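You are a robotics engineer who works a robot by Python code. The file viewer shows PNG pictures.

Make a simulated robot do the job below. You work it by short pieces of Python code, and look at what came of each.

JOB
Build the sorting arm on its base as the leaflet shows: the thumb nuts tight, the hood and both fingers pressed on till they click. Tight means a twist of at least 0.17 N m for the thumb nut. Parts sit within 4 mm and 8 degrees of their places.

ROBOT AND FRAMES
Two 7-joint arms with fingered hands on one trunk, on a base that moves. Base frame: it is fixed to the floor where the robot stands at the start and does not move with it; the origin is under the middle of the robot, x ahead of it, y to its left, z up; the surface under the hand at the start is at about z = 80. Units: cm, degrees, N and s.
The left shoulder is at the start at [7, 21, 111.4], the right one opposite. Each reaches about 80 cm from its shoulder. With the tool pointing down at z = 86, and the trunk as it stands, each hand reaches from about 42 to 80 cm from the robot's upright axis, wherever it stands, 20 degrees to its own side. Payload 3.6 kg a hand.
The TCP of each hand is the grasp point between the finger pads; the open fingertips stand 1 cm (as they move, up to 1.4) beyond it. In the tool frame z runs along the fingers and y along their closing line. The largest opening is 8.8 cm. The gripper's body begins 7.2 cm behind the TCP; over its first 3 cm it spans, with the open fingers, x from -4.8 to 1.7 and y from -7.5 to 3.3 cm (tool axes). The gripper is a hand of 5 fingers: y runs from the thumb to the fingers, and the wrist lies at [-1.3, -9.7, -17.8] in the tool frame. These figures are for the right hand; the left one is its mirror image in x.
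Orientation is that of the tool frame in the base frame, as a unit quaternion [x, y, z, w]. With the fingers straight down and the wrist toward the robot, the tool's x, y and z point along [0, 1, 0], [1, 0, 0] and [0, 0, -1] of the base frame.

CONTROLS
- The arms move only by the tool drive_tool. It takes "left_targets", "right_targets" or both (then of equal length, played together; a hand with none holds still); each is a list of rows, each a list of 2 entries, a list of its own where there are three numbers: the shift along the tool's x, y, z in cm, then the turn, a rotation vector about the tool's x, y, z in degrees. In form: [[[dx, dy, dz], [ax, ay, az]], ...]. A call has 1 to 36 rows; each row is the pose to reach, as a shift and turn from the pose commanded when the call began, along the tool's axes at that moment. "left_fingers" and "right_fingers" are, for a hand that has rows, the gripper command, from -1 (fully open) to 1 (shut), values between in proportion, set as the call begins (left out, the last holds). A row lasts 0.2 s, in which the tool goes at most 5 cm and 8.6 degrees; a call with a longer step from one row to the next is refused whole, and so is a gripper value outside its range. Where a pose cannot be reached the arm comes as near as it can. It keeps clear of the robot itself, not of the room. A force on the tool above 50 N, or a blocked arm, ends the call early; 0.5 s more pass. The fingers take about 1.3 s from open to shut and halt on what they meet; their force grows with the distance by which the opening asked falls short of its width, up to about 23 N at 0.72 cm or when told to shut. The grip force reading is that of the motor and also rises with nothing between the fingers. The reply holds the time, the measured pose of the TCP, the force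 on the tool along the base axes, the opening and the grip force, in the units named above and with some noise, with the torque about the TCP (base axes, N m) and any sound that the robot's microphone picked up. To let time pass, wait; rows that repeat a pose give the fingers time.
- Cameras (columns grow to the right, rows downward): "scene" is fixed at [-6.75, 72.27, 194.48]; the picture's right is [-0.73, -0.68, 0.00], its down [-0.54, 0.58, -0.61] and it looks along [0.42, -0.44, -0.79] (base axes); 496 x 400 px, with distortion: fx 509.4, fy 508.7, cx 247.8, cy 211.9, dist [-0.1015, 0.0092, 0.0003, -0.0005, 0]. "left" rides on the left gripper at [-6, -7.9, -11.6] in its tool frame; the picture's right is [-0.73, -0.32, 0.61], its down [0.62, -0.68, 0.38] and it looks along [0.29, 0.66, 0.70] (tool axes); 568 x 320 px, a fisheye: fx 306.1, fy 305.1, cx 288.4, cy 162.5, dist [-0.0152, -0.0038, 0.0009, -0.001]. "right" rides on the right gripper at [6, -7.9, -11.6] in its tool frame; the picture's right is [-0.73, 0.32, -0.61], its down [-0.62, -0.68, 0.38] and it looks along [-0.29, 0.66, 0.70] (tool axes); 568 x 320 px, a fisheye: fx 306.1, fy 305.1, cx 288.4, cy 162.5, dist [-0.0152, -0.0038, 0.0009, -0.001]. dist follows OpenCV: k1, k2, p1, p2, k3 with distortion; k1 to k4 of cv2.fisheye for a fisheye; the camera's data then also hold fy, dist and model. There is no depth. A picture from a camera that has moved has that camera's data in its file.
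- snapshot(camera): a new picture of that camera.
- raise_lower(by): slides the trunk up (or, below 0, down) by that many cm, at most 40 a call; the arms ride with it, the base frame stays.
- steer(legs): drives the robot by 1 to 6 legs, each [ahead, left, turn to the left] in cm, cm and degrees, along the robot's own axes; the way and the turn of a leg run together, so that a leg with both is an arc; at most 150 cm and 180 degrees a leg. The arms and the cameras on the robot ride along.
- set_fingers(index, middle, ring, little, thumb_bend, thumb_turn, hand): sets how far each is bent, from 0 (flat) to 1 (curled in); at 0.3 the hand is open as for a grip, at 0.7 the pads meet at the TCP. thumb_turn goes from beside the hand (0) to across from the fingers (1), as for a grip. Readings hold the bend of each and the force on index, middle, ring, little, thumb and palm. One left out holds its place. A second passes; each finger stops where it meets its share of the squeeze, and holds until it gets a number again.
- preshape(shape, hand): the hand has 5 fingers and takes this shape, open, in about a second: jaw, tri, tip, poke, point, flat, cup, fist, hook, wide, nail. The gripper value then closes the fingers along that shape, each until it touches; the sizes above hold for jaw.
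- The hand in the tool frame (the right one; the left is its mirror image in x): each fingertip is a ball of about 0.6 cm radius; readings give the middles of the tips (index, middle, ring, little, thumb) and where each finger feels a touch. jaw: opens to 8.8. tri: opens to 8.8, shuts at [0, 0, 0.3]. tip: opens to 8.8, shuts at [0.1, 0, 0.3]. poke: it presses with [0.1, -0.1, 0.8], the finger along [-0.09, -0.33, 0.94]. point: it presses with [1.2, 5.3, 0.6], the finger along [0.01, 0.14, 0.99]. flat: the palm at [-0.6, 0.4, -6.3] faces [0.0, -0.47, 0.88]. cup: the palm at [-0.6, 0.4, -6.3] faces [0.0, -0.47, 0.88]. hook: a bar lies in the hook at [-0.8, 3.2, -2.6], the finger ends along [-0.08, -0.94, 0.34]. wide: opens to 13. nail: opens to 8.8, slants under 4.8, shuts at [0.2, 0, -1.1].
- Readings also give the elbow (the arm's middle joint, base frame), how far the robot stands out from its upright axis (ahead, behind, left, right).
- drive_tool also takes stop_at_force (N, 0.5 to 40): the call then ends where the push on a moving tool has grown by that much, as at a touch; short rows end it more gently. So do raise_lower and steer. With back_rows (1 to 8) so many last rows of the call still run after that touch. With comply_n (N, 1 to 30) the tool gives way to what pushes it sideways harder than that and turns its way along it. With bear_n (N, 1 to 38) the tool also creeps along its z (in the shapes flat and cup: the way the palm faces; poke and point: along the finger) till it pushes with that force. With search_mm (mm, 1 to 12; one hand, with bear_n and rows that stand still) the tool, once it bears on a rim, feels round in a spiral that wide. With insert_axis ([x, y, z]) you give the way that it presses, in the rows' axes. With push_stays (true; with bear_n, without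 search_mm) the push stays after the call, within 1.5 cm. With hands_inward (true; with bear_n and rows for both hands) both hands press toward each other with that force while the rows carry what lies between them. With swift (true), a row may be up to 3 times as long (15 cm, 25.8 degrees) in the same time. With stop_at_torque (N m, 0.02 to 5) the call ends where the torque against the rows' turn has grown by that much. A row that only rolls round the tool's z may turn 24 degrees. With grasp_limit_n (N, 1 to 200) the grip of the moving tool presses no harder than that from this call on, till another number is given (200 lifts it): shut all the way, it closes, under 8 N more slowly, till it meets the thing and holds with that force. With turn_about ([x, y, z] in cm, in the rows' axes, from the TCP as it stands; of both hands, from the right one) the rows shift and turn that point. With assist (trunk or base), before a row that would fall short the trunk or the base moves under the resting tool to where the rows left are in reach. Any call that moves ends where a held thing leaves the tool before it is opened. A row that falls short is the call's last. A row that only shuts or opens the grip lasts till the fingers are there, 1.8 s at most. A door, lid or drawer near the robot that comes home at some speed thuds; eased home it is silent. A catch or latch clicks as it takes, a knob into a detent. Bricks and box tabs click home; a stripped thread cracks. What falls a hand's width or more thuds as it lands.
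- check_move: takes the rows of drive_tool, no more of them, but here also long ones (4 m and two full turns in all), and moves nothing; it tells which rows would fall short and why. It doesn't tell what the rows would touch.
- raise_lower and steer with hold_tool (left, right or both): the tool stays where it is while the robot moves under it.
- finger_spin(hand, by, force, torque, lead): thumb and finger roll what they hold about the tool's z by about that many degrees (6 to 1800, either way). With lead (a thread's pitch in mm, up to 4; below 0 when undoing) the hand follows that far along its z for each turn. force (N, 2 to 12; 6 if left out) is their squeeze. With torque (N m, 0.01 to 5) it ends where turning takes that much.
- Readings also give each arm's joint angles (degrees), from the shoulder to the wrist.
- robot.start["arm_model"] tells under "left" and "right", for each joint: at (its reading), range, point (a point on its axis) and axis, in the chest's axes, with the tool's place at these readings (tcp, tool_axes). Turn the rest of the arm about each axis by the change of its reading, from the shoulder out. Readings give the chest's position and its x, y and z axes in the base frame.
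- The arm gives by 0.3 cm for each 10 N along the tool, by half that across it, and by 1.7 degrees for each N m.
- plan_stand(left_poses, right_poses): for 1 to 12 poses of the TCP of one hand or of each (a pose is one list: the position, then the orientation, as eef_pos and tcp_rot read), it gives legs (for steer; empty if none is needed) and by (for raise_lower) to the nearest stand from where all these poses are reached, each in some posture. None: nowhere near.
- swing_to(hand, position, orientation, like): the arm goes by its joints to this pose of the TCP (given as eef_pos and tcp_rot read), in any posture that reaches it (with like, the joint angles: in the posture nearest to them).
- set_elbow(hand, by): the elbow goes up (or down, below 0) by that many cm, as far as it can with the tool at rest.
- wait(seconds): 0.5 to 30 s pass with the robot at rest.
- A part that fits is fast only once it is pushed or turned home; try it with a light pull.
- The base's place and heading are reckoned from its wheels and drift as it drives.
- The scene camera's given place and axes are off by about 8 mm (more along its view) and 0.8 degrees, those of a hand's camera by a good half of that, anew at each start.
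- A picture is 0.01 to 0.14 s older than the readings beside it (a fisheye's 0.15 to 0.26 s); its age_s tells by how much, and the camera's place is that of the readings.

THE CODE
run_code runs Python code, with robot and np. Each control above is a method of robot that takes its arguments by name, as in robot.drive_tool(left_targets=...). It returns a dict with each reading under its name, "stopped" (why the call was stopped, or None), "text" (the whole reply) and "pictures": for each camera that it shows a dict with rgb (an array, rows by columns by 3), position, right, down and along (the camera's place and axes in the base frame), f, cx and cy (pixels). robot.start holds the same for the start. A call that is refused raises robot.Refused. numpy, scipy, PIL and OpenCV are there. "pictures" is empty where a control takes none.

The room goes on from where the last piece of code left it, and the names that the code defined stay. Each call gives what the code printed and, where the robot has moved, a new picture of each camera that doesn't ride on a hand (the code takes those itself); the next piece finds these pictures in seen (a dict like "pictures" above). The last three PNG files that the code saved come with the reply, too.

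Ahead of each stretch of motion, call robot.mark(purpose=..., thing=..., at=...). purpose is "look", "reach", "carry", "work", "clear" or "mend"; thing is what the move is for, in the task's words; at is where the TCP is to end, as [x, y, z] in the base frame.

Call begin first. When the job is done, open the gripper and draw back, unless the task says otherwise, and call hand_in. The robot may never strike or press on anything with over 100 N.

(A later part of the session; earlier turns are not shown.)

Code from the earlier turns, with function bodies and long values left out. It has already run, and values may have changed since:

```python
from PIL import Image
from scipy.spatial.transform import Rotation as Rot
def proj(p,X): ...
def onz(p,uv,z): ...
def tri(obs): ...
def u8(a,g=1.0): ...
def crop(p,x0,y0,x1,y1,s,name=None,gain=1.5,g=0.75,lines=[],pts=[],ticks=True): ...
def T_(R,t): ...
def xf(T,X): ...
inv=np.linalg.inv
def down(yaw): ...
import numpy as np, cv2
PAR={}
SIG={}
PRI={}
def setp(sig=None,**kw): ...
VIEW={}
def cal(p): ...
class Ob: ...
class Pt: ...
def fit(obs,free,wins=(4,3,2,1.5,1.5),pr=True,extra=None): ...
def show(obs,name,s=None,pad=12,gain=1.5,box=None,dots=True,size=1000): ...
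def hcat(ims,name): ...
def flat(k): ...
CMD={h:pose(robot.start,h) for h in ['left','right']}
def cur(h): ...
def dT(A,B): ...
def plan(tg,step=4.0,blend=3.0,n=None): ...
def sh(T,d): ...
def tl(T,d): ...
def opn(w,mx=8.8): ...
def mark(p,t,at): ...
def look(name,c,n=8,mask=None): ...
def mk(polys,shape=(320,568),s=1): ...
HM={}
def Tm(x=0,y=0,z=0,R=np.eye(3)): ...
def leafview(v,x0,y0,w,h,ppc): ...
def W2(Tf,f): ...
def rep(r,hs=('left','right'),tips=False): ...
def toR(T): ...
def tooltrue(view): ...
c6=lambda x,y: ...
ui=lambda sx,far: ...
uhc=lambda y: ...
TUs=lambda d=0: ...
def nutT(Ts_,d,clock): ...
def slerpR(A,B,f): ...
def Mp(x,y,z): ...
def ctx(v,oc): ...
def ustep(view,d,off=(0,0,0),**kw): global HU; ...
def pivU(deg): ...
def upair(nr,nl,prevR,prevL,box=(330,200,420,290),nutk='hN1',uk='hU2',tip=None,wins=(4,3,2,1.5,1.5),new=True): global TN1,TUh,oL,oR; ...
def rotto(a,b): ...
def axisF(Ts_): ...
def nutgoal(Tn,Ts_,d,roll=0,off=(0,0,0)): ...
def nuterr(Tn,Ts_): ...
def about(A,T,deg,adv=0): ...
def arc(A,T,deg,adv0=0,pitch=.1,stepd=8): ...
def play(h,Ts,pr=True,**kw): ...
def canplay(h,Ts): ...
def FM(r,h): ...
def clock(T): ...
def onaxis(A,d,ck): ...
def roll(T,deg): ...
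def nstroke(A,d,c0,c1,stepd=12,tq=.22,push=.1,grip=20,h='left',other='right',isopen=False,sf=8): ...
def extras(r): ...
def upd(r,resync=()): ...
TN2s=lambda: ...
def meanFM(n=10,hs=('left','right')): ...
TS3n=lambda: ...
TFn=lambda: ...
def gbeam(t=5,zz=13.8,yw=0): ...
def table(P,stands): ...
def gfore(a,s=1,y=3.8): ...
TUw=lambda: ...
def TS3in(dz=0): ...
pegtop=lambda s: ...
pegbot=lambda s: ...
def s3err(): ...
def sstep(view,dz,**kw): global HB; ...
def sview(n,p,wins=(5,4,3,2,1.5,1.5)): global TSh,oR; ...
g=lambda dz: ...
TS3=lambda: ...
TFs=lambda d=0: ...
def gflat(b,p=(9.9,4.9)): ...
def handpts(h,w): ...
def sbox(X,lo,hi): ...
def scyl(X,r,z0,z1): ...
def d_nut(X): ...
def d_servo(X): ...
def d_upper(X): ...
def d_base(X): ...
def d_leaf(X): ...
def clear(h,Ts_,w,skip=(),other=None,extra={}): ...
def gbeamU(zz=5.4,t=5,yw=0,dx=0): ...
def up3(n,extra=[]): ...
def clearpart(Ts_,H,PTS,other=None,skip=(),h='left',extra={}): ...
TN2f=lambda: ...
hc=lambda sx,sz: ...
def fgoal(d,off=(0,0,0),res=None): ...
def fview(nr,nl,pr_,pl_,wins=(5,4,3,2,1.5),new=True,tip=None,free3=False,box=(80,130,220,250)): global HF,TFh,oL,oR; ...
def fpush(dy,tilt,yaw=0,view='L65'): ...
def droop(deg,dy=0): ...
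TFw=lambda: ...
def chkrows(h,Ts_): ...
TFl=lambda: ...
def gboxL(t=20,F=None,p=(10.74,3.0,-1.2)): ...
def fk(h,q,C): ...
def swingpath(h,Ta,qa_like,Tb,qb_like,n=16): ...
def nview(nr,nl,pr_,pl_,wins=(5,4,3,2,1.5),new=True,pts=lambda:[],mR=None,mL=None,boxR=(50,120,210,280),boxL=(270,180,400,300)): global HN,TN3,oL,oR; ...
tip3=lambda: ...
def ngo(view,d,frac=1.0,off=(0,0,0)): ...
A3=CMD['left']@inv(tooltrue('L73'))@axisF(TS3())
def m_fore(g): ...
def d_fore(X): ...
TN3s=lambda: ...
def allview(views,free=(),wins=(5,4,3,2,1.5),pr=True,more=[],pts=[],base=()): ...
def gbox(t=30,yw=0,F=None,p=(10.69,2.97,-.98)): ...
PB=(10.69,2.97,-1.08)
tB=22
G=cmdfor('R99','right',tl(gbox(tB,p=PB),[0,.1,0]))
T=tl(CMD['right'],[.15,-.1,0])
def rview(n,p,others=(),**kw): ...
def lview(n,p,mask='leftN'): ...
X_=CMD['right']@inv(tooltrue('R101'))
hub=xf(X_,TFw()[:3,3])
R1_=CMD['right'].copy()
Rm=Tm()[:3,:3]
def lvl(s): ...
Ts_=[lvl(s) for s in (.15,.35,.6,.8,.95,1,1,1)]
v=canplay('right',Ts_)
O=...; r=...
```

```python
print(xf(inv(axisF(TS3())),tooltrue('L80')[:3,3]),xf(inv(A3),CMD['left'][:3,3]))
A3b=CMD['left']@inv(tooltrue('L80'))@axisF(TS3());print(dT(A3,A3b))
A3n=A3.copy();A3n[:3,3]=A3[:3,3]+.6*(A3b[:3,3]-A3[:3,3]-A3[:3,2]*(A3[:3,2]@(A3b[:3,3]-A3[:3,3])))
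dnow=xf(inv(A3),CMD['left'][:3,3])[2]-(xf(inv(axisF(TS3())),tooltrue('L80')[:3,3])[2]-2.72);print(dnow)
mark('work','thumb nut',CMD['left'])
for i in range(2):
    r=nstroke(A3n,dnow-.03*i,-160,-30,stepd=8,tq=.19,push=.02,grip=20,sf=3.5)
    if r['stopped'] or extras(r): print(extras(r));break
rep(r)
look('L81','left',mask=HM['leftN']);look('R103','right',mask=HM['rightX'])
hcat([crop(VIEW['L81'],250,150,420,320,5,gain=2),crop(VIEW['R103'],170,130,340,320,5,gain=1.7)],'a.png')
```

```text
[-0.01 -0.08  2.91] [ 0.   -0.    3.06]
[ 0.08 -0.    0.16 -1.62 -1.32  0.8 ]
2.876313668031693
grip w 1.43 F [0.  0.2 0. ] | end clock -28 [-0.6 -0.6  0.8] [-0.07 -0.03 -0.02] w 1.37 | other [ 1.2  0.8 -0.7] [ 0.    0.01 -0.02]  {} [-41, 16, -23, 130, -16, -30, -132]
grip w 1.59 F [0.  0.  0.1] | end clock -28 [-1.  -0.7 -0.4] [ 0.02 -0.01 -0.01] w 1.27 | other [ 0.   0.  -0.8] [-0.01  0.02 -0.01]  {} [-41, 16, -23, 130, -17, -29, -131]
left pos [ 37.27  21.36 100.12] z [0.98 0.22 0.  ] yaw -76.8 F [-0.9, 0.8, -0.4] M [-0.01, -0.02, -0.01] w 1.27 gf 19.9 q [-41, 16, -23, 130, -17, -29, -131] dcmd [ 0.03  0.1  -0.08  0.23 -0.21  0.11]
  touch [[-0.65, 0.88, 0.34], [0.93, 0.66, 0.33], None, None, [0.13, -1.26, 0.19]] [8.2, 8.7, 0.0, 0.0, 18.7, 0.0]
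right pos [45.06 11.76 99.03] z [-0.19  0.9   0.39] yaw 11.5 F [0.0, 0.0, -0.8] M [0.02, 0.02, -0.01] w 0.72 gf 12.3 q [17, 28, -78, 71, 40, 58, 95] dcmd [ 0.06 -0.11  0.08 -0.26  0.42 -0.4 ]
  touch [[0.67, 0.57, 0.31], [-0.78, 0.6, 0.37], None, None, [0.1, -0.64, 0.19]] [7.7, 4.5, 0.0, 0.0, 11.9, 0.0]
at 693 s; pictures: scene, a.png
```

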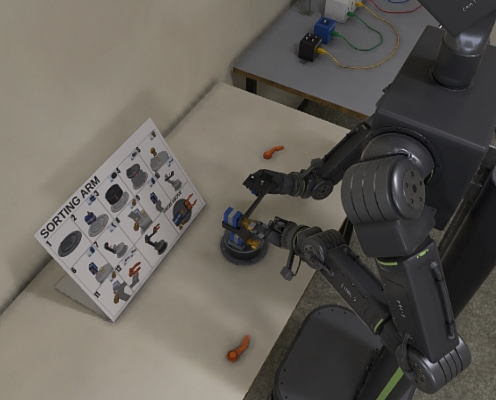

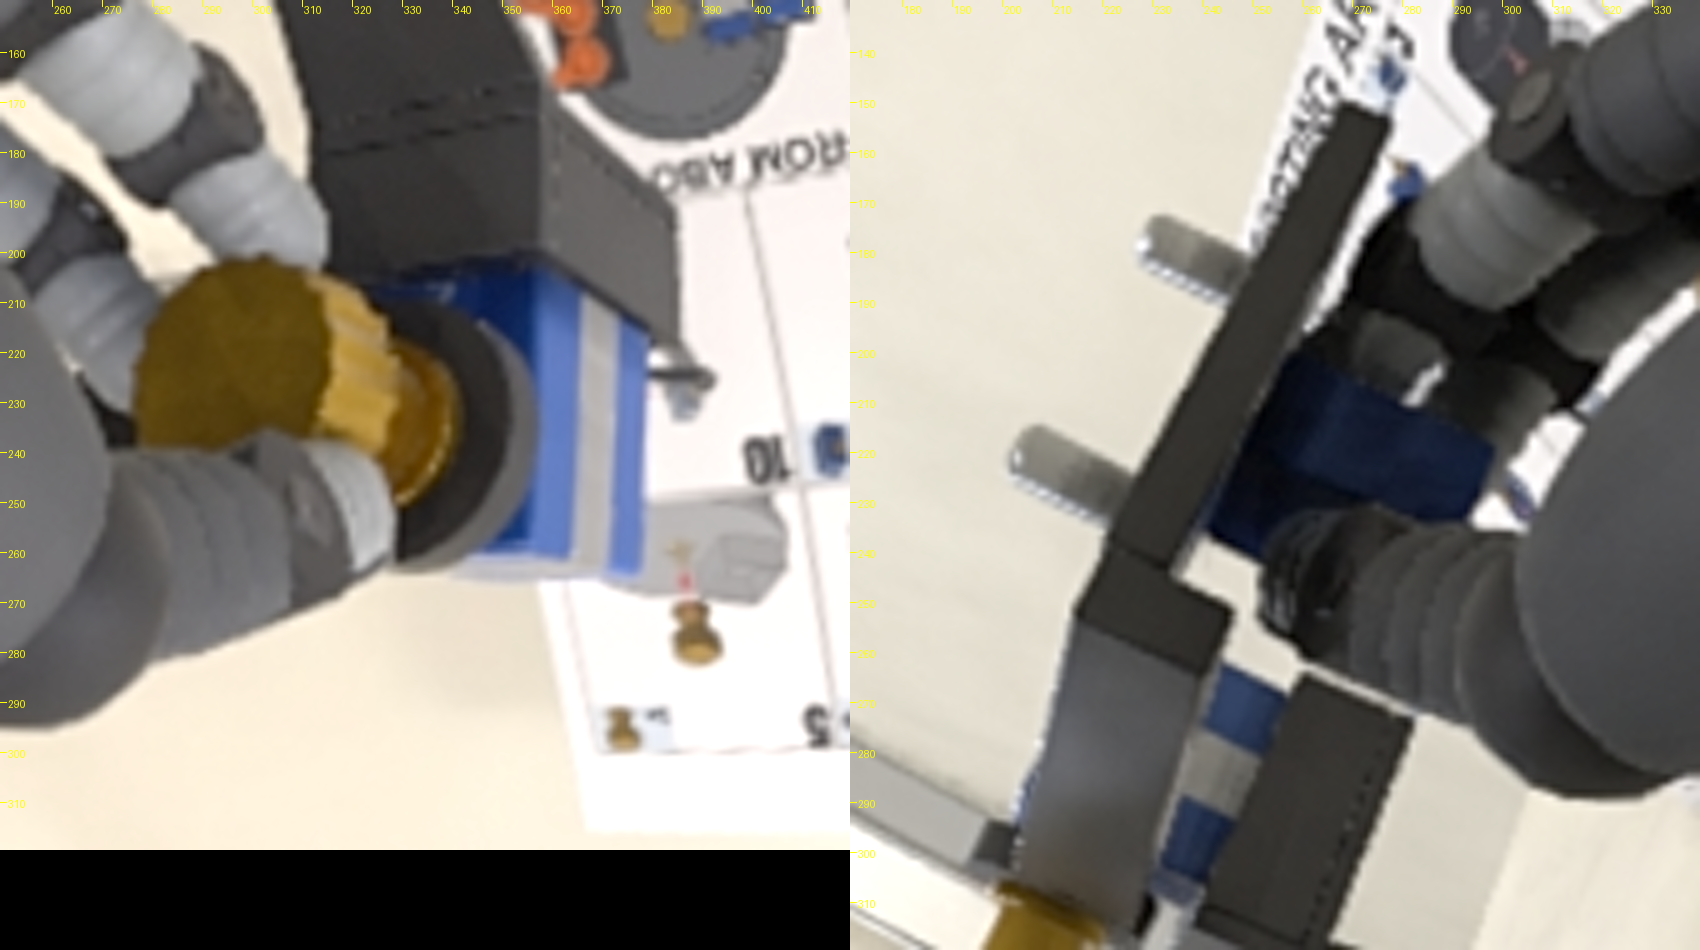

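```python
A3n=sh(A3n,[0,0,-.15])
for i in range(2):
    r=nstroke(A3n,dnow-.06-.02*i,-160,-30,stepd=8,tq=.19,push=.02,grip=20,sf=4)
    if r['stopped'] or extras(r): print(extras(r));break
rep(r)
look('L82','left',mask=HM['leftN']);look('R104','right',mask=HM['rightX'])
hcat([crop(VIEW['L82'],250,150,420,320,5,gain=2),crop(VIEW['R104'],170,130,340,320,5,gain=1.7)],'a.png')
```

```text
grip w 1.53 F [ 0.  -0.1  0.3] | end clock -28 [-1.1 -0.5 -0.1] [-0.01 -0.02 -0.02] w 1.38 | other [ 1.   0.7 -0.5] [-0.01  0.01  0.  ]  {} [-40, 17, -23, 130, -18, -29, -129]
grip w 1.35 F [-0.2 -0.1  0.1] | end clock -76 [ 0.2 -0.6  0.9] [ 0.01 -0.2  -0.01] w 1.28 | other [ 0.2 -0.  -2.6] [ 0.02 -0.01  0.02] stopped in row 13 (left hand): the torque grew by the amount asked; the commanded pose is  {} [-36, 32, -25, 119, 10, 9, -103]
{}
STOPPED: stopped in row 13 (left hand): the torque grew by the amount asked; the commanded pose is now the measured one
left pos [ 37.5   21.55 100.04] z [0.98 0.22 0.  ] yaw -77.6 F [-0.5, -0.3, 0.9] M [-0.19, -0.06, -0.01] w 1.28 gf 19.7 q [-36, 32, -25, 119, 10, 9, -103] dcmd [ 0.  0.  0. -0.  0. -0.]
  touch [[-0.73, 1.01, 0.31], [0.55, 1.01, 0.35], None, None, [-0.2, -1.18, 0.13]] [9.4, 15.5, 0.0, 0.0, 22.0, 0.0]
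right pos [45.13 11.69 98.83] z [-0.19  0.9   0.39] yaw 11.4 F [0.0, -0.2, -2.6] M [0.0, -0.02, 0.02] w 0.62 gf 12.0 q [17, 28, -78, 71, 40, 58, 95] dcmd [-0.09 -0.06 -0.08 -0.24  0.3  -0.5 ]
  touch [[0.72, 0.6, 0.28], [-0.69, 0.65, 0.32], None, None, [-0.01, -0.59, 0.25]] [7.0, 5.4, 0.1, 0.1, 12.3, 0.1]
at 712 s; pictures: scene, a.png
```

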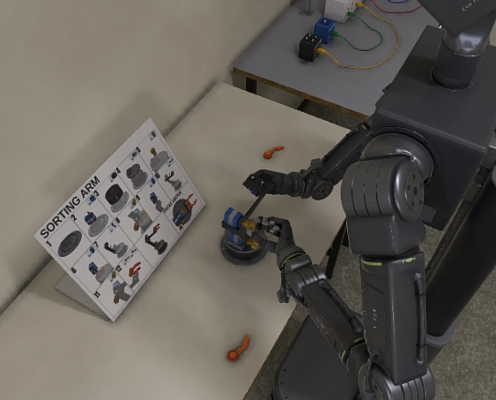

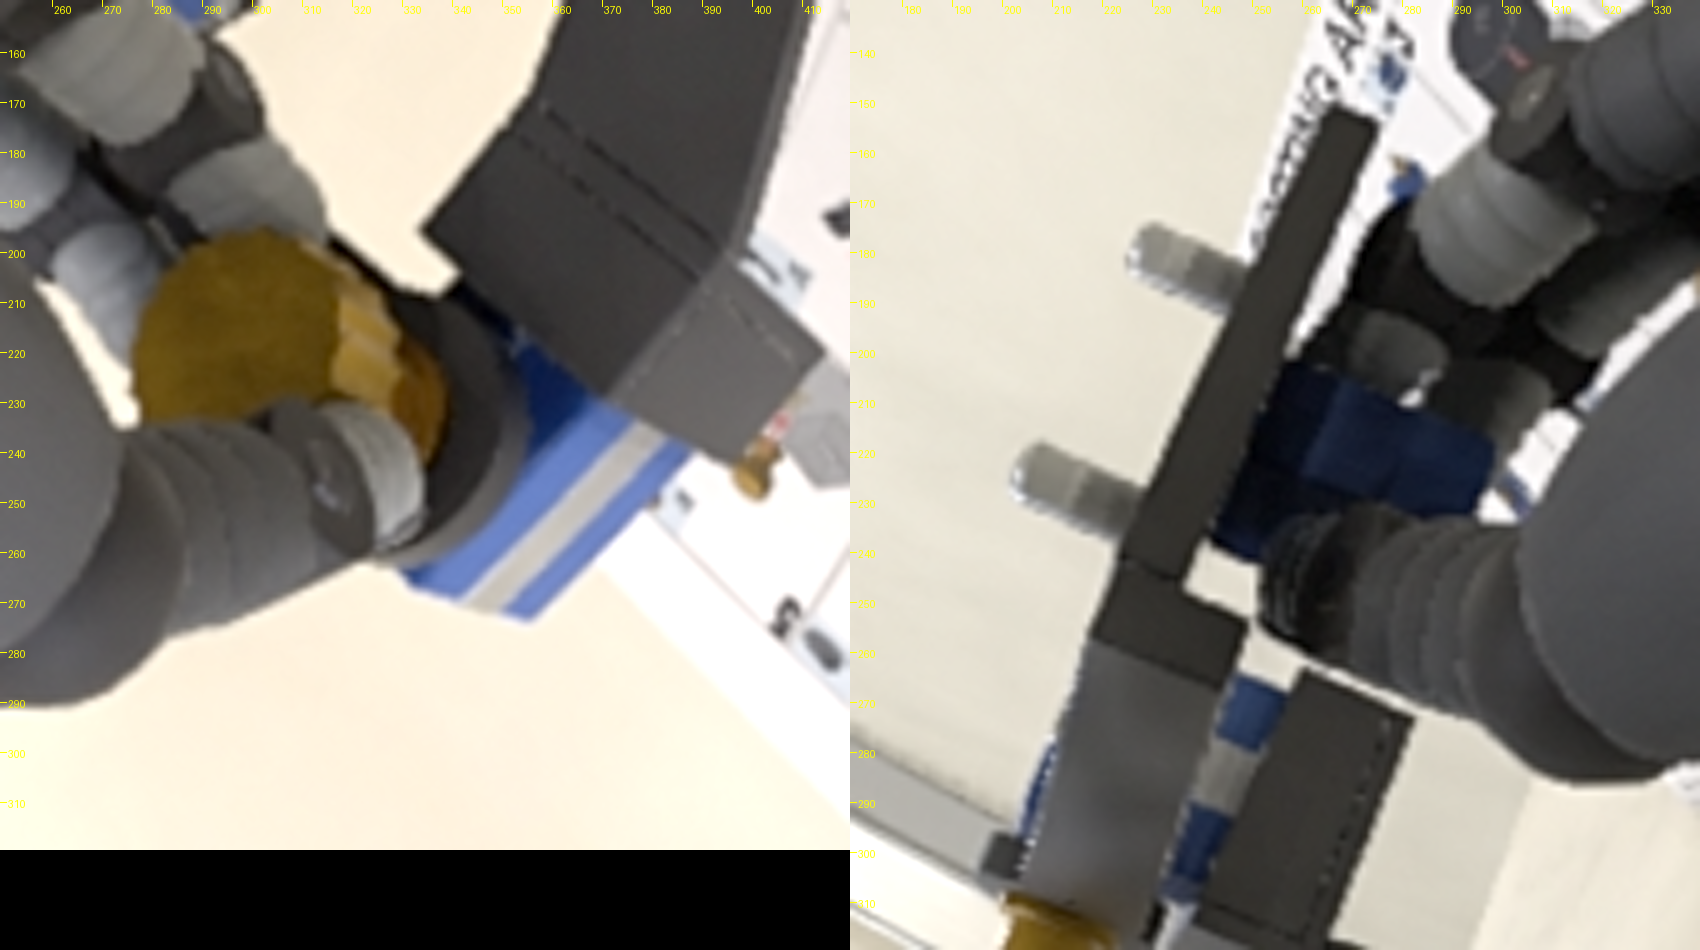

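```python
S=CMD['left'];a_=np.arange(1.5,10.6,1.5)
Ts_=[sh(roll(S,a),[0,0,-.1*min(1,a/5)]) for a in a_];v=canplay('left',Ts_);print(v)
if v is True:
    r=play('left',Ts_,stop_at_torque=.09,stop_at_force=5);print(clock(cur('left')),FM(r,'left'),FM(r,'right'))
    lview('L83','L80');rview('R105','R102');VIEW['R105']['mask']=HM['rightX'];SIG['v_L83']=np.array([.25,.25,.25,.35,.35,.35]);PRI['v_L83']*=.5
    O=allview(['R105','L83'],['nz3'],wins=(7,5,4,3,2,1.5),base=('L83',))
    show(O['R105'],'a.png',box=(170,130,340,320),s=5,gain=2.2);show(O['L83'],'b.png',box=(220,0,560,300),s=3,gain=2.2)
```

```text
True
STOPPED: stopped in row 7 (left hand): the torque grew by the amount asked; the commanded pose is now the measured one
left pos [37.32 21.42 99.82] z [ 0.98  0.21 -0.  ] yaw -77.7 F [-0.4, -0.3, 1.3] M [-0.32, -0.1, -0.02] w 1.36 gf 19.5 q [-38, 30, -24, 122, 5, 0, -107] dcmd [-0.07  0.13 -0.2  -0.08  0.01 -1.49]
  touch [[-0.56, 0.99, 0.25], [0.67, 1.16, 0.33], None, None, [0.2, -1.02, 0.2]] [9.0, 15.4, 0.1, 0.1, 21.7, 0.0]
-66.60854818761943 (array([ 0.2, -0.5,  1.3]), array([ 0.02, -0.33, -0.02])) (array([ 1.3, -0.4, -1.8]), array([ 0.02,  0.01, -0.02]))
R105:14/0.41 R105:111/0.47 R105:26/0.17 R105:11/0.24 R105:0/0.00 L83:126/0.29 L83:24/0.59 L83:28/0.20 L83:29/0.23 L83:63/0.38 L83:47/0.19 L83:13/0.39 L83:10/0.47 L83:17/0.37 L83:25/0.43
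  useat [-0.07 -0.02 -0.06  1.26 -0.23 -1.64] +- [0.03 0.04 0.03 0.29 0.2  0.38]
  s3 [ 0.28 -0.11 -0.04  1.03 -3.04 -2.04] +- [0.03 0.03 0.06 0.43 0.33 0.66]
  fseat [-0.01 -0.04 -0.01 -0.12  0.58 -0.37] +- [0.02 0.04 0.02 0.39 0.66 0.45]
  nz3 [0.05] +- [0.04]
forearm vs nominal [ 0.01 -0.43 -0.07  4.23  2.31 -1.92]
at 716 s; pictures: scene, a.png, b.png
```

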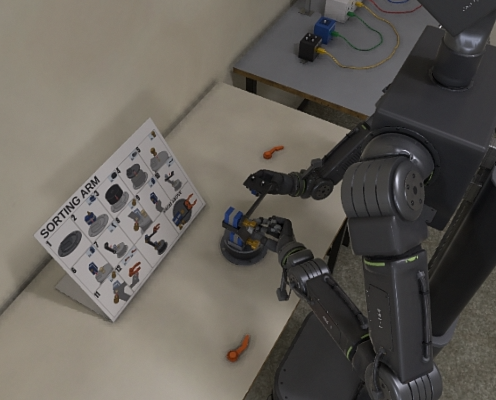

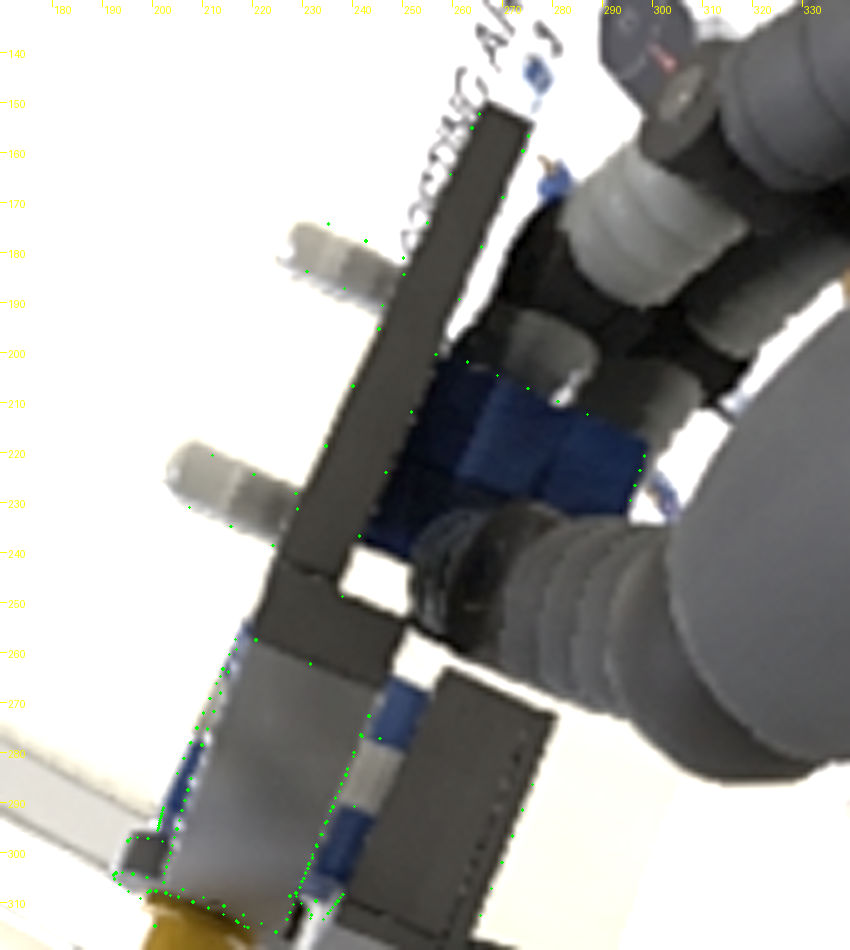

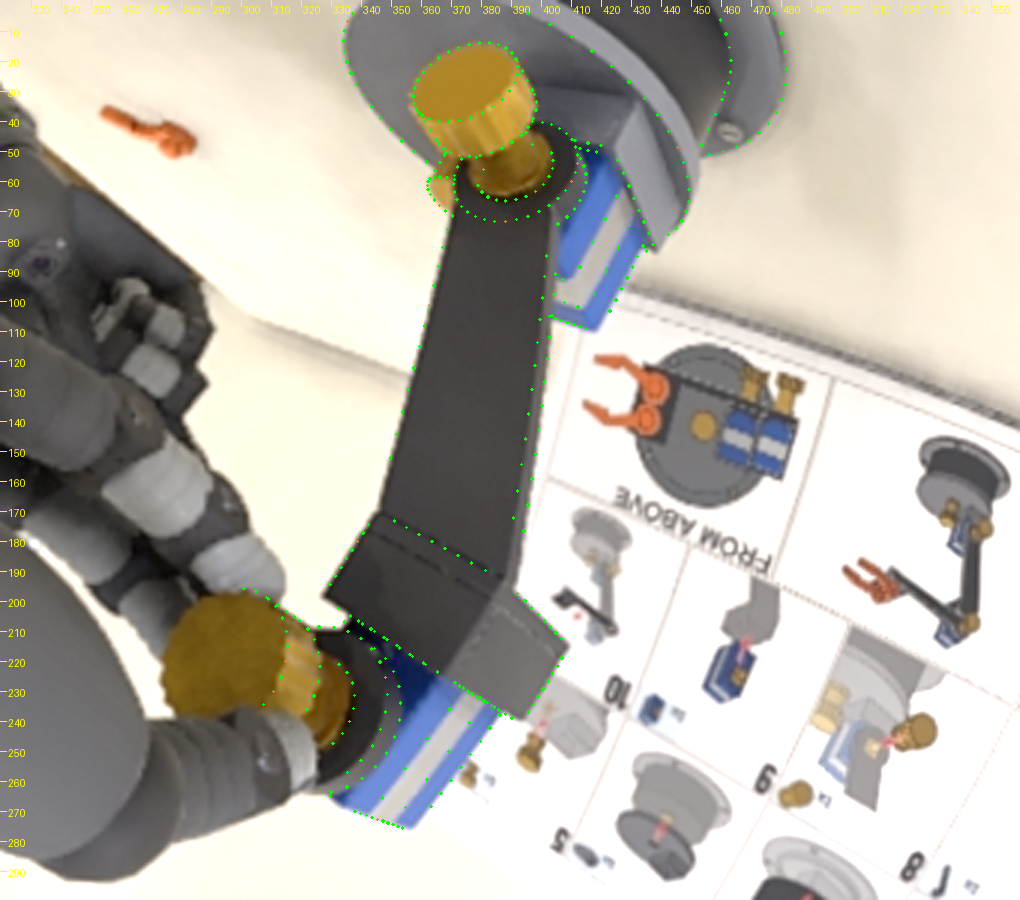

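```python
GL=toR(T_(down(-79),[25.0,41.3,PAR['zt'][0]+1.9]));preL=sh(GL,[0,0,4.5])
S=cur('left');CMD['left']=S;U_=sh(roll(S,-5),[0,0,.12])
la=tl(U_,[0,0,-3.5]);lb=T_(slerpR(U_,preL,.5),Mp(-17,-12.5,17));LW=[la,lb,sh(preL,[0,0,2.5]),preL]
CMD['left']=U_;pl=plan({'left':LW},4,2)['left'];CMD['left']=S
print(len(pl),clear('left',pl,3.8,other=(CMD['right'],1.2)));v=canplay('left',[U_]+pl);print(v)
if v is True:
    mark('clear','thumb nut',la)
    r=play('left',[sh(roll(S,-2.5),[0,0,.06]),U_]);print(FM(r,'left'),FM(r,'right'))
    r=upd(robot.drive_tool(left_targets=[[[0,0,0],[0,0,0]]],left_fingers=opn(3.8)));print(r['left_gripper_width'],FM(r,'right'))
    mark('reach','finger',preL)
    r=play('left',pl+[pl[-1]]);print(FM(r,'right'))
    look('L84','left',mask=HM['leftO']);rview('R106','R105');VIEW['R106']['mask']=HM['rightX'];look('S11','scene')
    Image.fromarray(u8(VIEW['L84']['rgb']*1.3,.8)).resize((1136,640),Image.BICUBIC).save('a.png');crop(VIEW['R106'],170,130,340,320,5,'b.png',gain=1.7)
```

```text
17 {'servo3': (2.8, 0, [-0.0, -2.5, 0.2])}
True
left pos [37.36 21.49 99.95] z [0.98 0.21 0.  ] yaw -77.6 F [-0.7, 0.4, 0.2] M [-0.26, -0.06, 0.0] w 1.31 gf 19.3 q [-37, 31, -24, 120, 7, 5, -105] dcmd [-0.01 -0.06  0.05  0.02  0.19 -0.07]
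  touch [[-0.54, 0.93, 0.28], [0.57, 1.13, 0.33], None, None, [0.4, -1.13, 0.24]] [9.3, 13.0, 0.0, 0.0, 19.3, 0.1]
(array([-0.6, -0.6,  0.2]), array([-0.  , -0.27,  0.  ])) (array([ 1.4,  0.1, -1.5]), array([ 0.05,  0.02, -0.03]))
3.64 (array([-0.3,  0.4, -0.6]), array([0.02, 0.01, 0.  ]))
left pos [24.6  41.56 87.04] z [-0.    0.01 -1.  ] yaw -79.0 F [0.7, 0.2, 0.1] M [0.0, 0.01, 0.04] w 3.65 gf 0.0 q [-18, 66, -26, 96, 102, -50, -102] dcmd [-0.01 -0.1  -0.33  0.38  0.03  0.1 ]
(array([-0.1, -0.7,  0.1]), array([-0.01,  0.01,  0.02]))
at 722 s; pictures: scene, a.png, b.png
```

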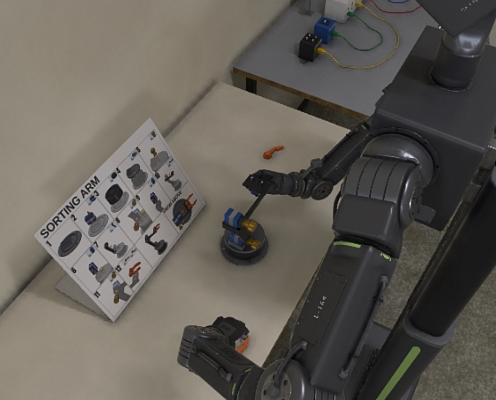

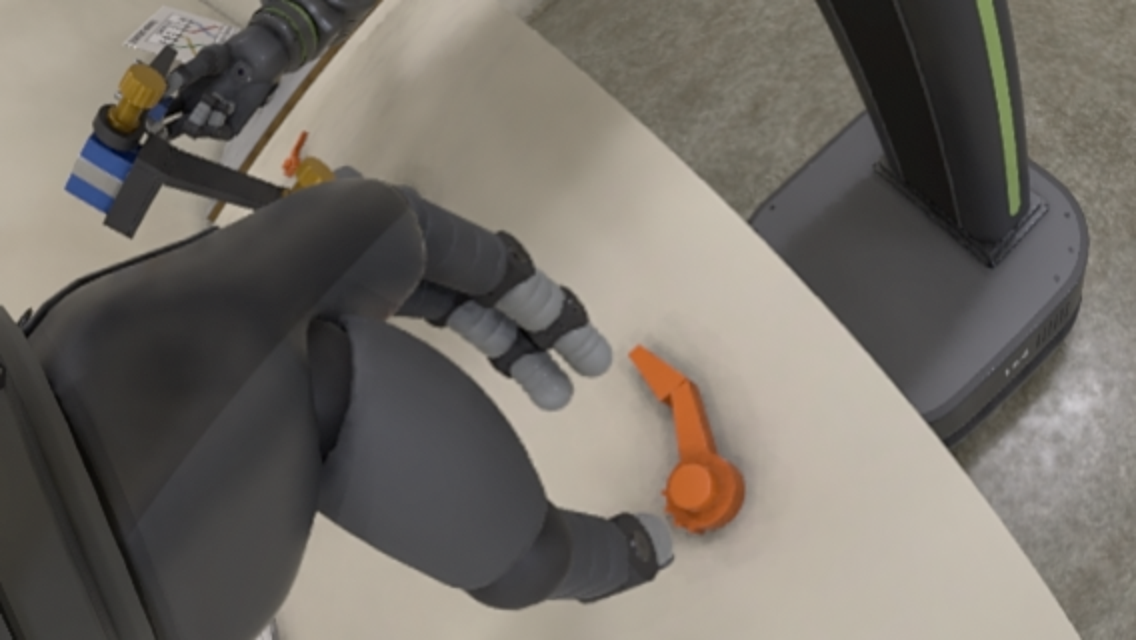

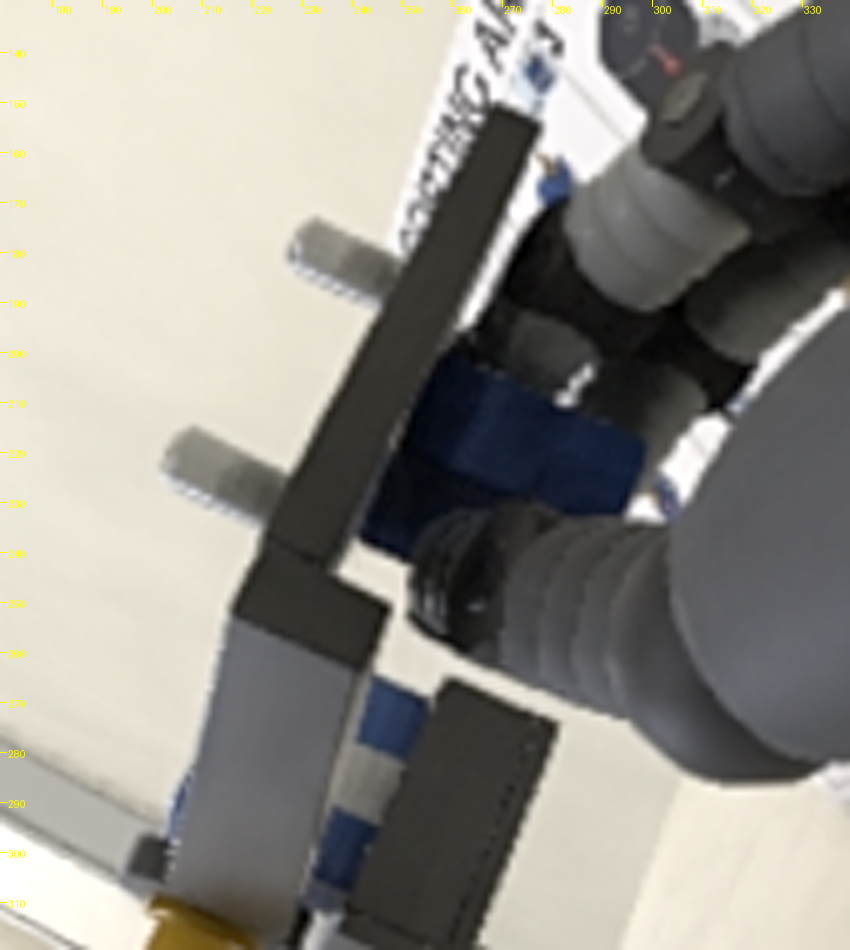

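```python
crop(VIEW['L84'],300,160,390,275,9,'a.png',gain=1.3)
hcat([crop(VIEW['R57'],215,120,280,185,9,gain=1.2),crop(VIEW['L52'],460,205,568,320,5,gain=1.2),crop(VIEW['R70'],190,80,265,125,9,gain=1.2)],'b.png')
# which stored views see the fingers from near
out=[]
for n,p in VIEW.items():
    if p['c']=='scene': continue
    q=cal(n)
    for nm,X in (('L',[25,41.3,81]),('R',[61.7,-12.5,81])):
        d=np.linalg.norm(q['position']-X);uv=proj(q,X)[0];fw=(np.array(X)-q['position'])@q['along']
        if fw>0 and d<36 and 10<uv[0]<558 and 10<uv[1]<310 and not HM[p['c']+'O'][int(uv[1]),int(uv[0])]: out.append((nm,n,round(d),np.round(uv).astype(int).tolist(),round(q['position'][2]-80.2)))
print(out)
```

```text
[('R', 'R15', 28, [270, 117], 19), ('R', 'R16', 25, [307, 86], 14), ('R', 'R17', 25, [305, 87], 14), ('R', 'R71', 34, [235, 74], 14), ('R', 'R72', 34, [235, 74], 14), ('L', 'L84', 19, [357, 239], 18)]
at 722 s; pictures: a.png, b.png
```

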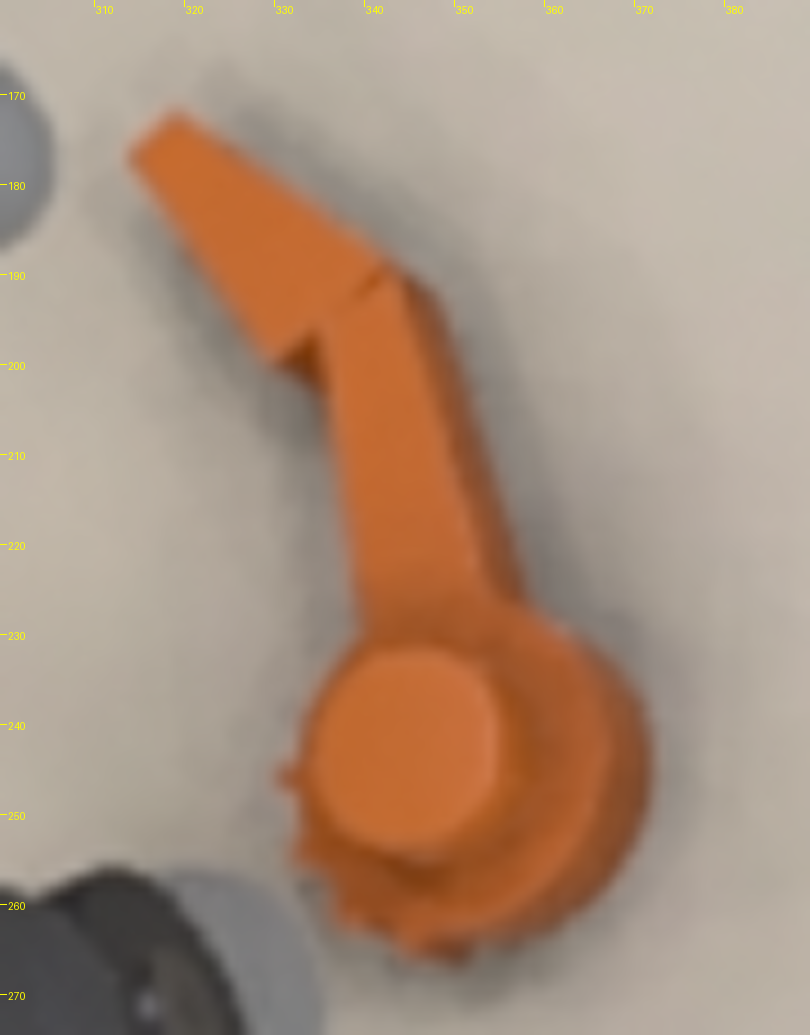

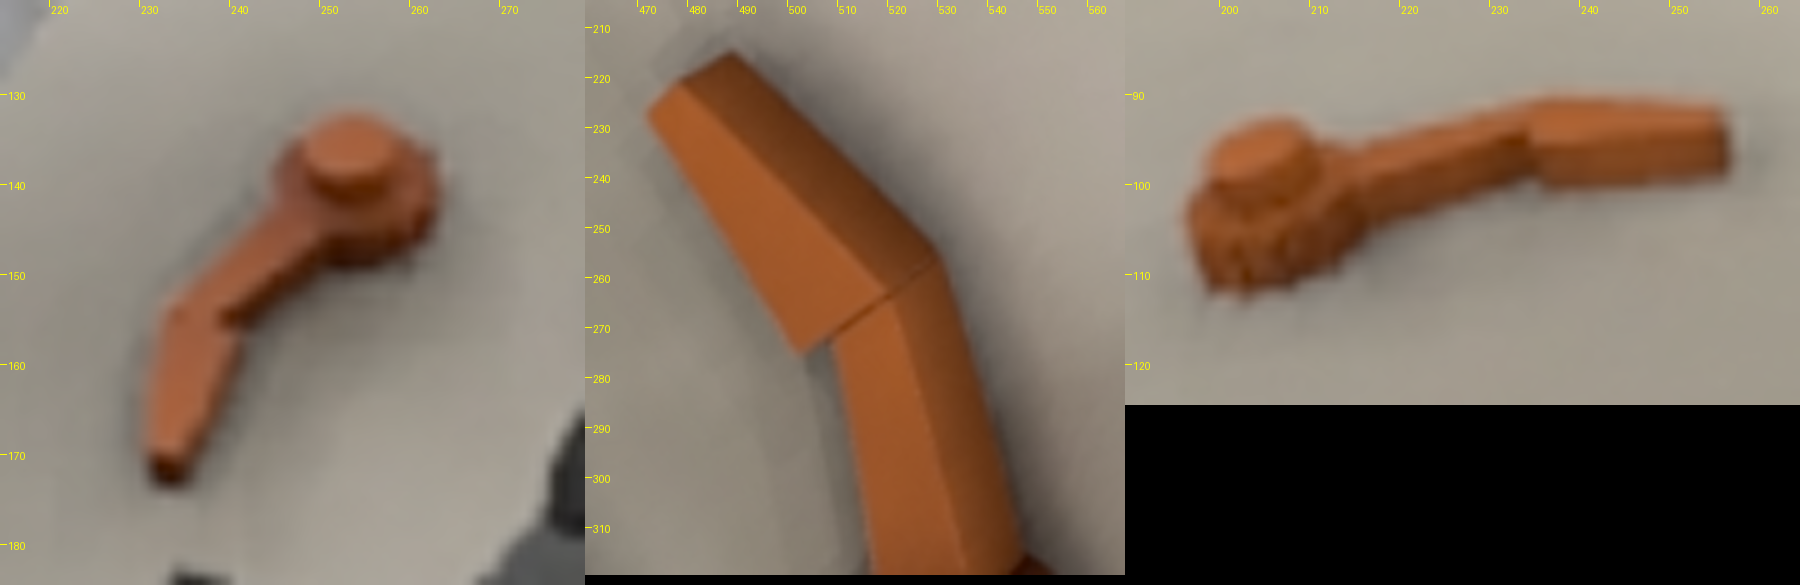

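```python
SIG['v_L84']=np.array([.2,.2,.2,.3,.3,.3])
a,b=cal('L84'),cal('L52')
for nm,u,v in (('tip in',(313.5,176.5),(471,227.5)),('tip out',(319,171),(478.5,220.5)),('pad in',(329,199.5),(502.5,275.5)),('pad out',(342.5,188),(519.5,262.5)),('arm in',(334.5,194.5),(508.5,272.5))):
    X,e=tri([(a,u),(b,v)]);print(nm,X,X[2]-PAR['zt'][0],e)
print('bottoms',onz(b,(488.5,214),PAR['zt'][0]),onz(b,(530,255.5),PAR['zt'][0]))
X,e=tri([(a,(344.3,242.3)),(cal('R57'),(253.3,135.3))]);print('knob',X,X[2]-PAR['zt'][0],e)
ims=[leafview(v,30,20.5,12,9,60) for v in ('L83','R82')];hcat(ims,'a.png')
ims=[leafview(v,30,20.5,12,9,60) for v in ('L49','R73')];hcat(ims,'b.png')
```

```text
tip in [26.93 35.18 80.61] 0.43904885028949536 [array([-0.4, -0.1]), array([0.6, 0. ])]
tip out [26.34 35.03 80.6 ] 0.42910159188996033 [array([0.1, 0. ]), array([-0.1, -0. ])]
pad in [26.15 37.69 80.69] 0.5223904940917663 [array([0.8, 0.2]), array([-1.3, -0.1])]
pad out [24.96 37.35 80.64] 0.47544420649443 [array([0.6, 0.1]), array([-1., -0.])]
arm in [25.61 37.59 80.8 ] 0.6310730851409545 [array([0.7, 0.2]), array([-1. , -0.1])]
bottoms [26.01 34.99 80.17] [24.64 37.35 80.17]
knob [25.4  41.31 81.81] 1.6400472019957704 [array([ 1.7, -2.9]), array([ 1.4, -0.3])]
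at 722 s; pictures: a.png, b.png
```

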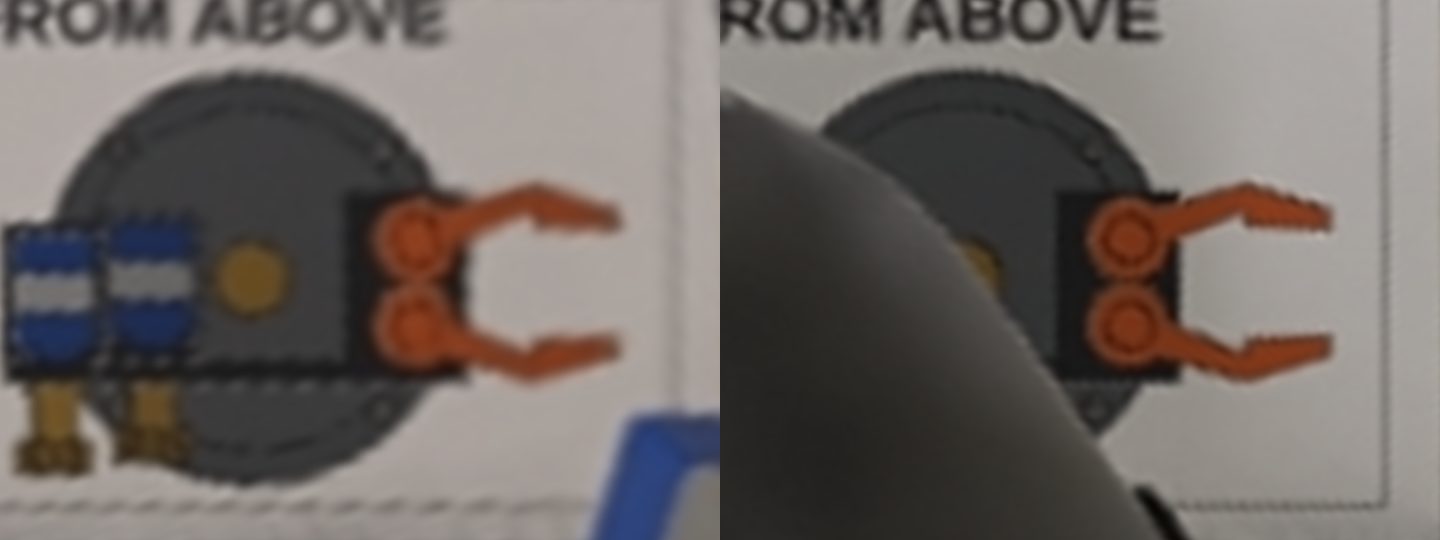

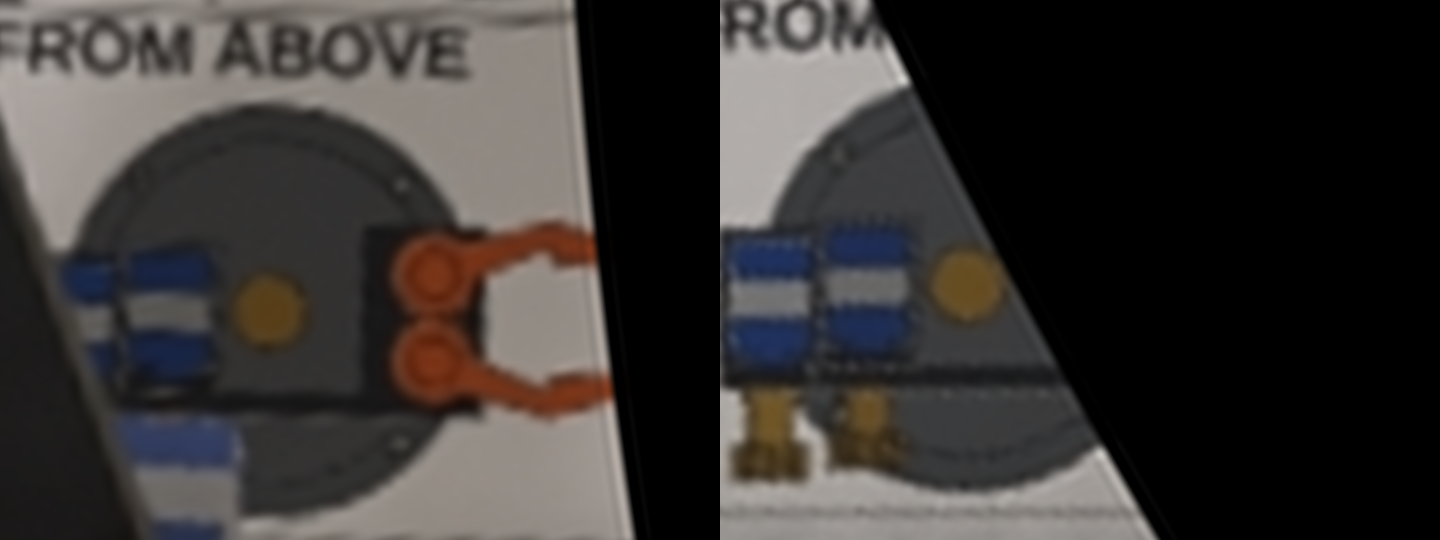

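```python
setp([.1,.2,.1,.2,.2],gh=[1.22,.85,.72,1.6,.75]);setp([.2,.15,.15,.2,.15,.15,.15,.15,.15],gp=[6.35,-.3,-.85,3.7,-1.6,-.95,1.15,.1,-.9])
setp([.5,.5,4],GL=[25.3,41.3,-72.7],GR=[61.7,-12.5,-106])
def mkfinger(s):
    def m(g):
        R,h,r,H,ha=PAR['gh'];xt,yi,yt,xe,yo,ya,xa,yai,yao=PAR['gp']
        g.cyl([0,0,0],R,0,h,n=26,ns=2);g.cyl([0,0,0],r,h,H,n=20,ns=2,caps=(0,1))
        Q=[(xa,yai),(xe,ya),(xe,yi),(xt,yi),(xt,yt),(xe,yo),(xa-.3,yao)];Q=[(x,y*s) for x,y in Q]
        for (p,q) in zip(Q[:-1],Q[1:]):
            n=max(2,int(np.hypot(p[0]-q[0],p[1]-q[1])*2.5));nr=np.array([-(q[1]-p[1]),q[0]-p[0]])*s;face=nr@(g.cam[:2]-np.array(p))>0
            if face or g.cam[2]>ha: g.seg([*p,ha],[*q,ha],n)
            if face or g.cam[2]<0: g.seg([*p,0],[*q,0],n)
        for f in np.linspace(.1,.9,5):
            x=xa+(xe-xa)*f;a_=(yai+(ya-yai)*f)*s;b_=(yao+(yo-yao)*f)*s;g.solid([x-.25,min(a_,b_)+.15,.03],[x+.25,max(a_,b_)-.15,ha-.03])
            x=xe+(xt-xe)*f;a_=yi*s;b_=(yo+(yt-yo)*f)*s;g.solid([x-.25,min(a_,b_)+.05,.03],[x+.25,max(a_,b_)-.12,ha-.03])
    return m
m_gL,m_gR=mkfinger(1),mkfinger(-1)
GLf,GRf=flat('GL'),flat('GR')
tipI=lambda s,top=1:(lambda:[PAR['gp'][0],PAR['gp'][1]*s,PAR['gh'][4]*top]);tipO=lambda s,top=1:(lambda:[PAR['gp'][0],PAR['gp'][2]*s,PAR['gh'][4]*top])
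padI=lambda s:(lambda:[PAR['gp'][3],PAR['gp'][1]*s,PAR['gh'][4]]);elbO=lambda s,top=1:(lambda:[PAR['gp'][3],PAR['gp'][4]*s,PAR['gh'][4]*top]);knob=lambda:[0,0,PAR['gh'][3]]
pts=[Pt('L84',W2(GLf,f),u) for f,u in ((tipI(1),(313.5,176.5)),(tipO(1),(319,171)),(padI(1),(329,199.5)),(elbO(1),(342.5,188)),(knob,(344.3,242.3)))]
pts+=[Pt('L52',W2(GLf,f),u) for f,u in ((tipI(1),(471,227.5)),(tipO(1),(478.5,220.5)),(padI(1),(502.5,275.5)),(elbO(1),(519.5,262.5)),(tipO(1,0),(488.5,214)),(elbO(1,0),(530,255.5)))]
pts+=[Pt('R57',W2(GLf,knob),(253.3,135.3),1),Pt('R70',W2(GRf,knob),(204.5,96.5)),Pt('R70',W2(GRf,tipI(-1)),(256,93.5)),Pt('R70',W2(GRf,tipI(-1,0)),(256.5,99))]
vk={k:PAR[k].copy() for k in ('v_L52','v_R57','v_R70')}
fit(pts,['gh','gp','GL','GR','v_L84','v_L52','v_R57'],wins=(3,))
og=[Ob('L84',m_gL,GLf),Ob('L52',m_gL,GLf),Ob('R57',m_gL,GLf),Ob('R70',m_gR,GRf),Ob('R16',m_gR,GRf),Ob('S8',m_gL,GLf),Ob('S8',m_gR,GRf)]
fit(og+pts[:11],['gh','gp','GL','GR','v_L84','v_L52','v_R57','v_R16'],wins=(3,2,1.5,1.5))
hcat([show(og[:1],None,s=8,gain=1.3),show(og[1:2],None,s=5,gain=1.3)],'a.png');hcat([show([o],None,s=8,gain=1.3) for o in og[2:5]],'b.png');print(PAR['v_L84'])
```

```text
L84:2/0.28 L84:2/0.10 L84:2/0.31 L84:2/0.09 L84:2/0.20 L52:2/0.48 L52:2/0.22 L52:2/0.47 L52:2/0.39 L52:2/0.20 L52:2/0.66 R57:2/0.16 R70:2/0.21 R70:2/0.24 R70:2/0.34
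  gh [1.22 0.85 0.72 1.5  0.72] +- [0.1  0.2  0.1  0.07 0.03]
  gp [ 6.16 -0.44 -1.02  3.63 -1.7  -0.95  1.15  0.1  -0.9 ] +- [0.05 0.06 0.06 0.05 0.05 0.15 0.15 0.15 0.15]
  GL [ 25.54  41.23 -74.86] +- [0.16 0.14 0.58]
  GR [  61.67  -12.44 -106.2 ] +- [0.15 0.05 1.51]
L84:106/0.24 L52:40/0.16 R57:98/0.15 R70:101/0.13 R16:65/0.25 S8:110/0.23 S8:104/0.16 L84:2/0.15 L84:2/0.23 L84:2/0.44 L84:2/0.15 L84:2/0.25 L52:2/0.52 L52:2/0.27 L52:2/0.55 L52:2/0.43 L52:2/0.25 L52:2/0.59
  gh [1.25 0.79 0.72 1.47 0.75] +- [0.01 0.02 0.01 0.02 0.01]
  gp [ 6.15 -0.49 -1.04  3.62 -1.75 -0.99  1.13  0.09 -0.96] +- [0.03 0.04 0.05 0.03 0.03 0.05 0.13 0.07 0.05]
  GL [ 25.33  41.23 -74.96] +- [0.03 0.04 0.5 ]
  GR [  61.86  -12.38 -108.23] +- [0.03 0.02 0.81]
[ 0.13 -0.23 -0.19  0.25  0.09 -0.15]
at 722 s; pictures: a.png, b.png
```

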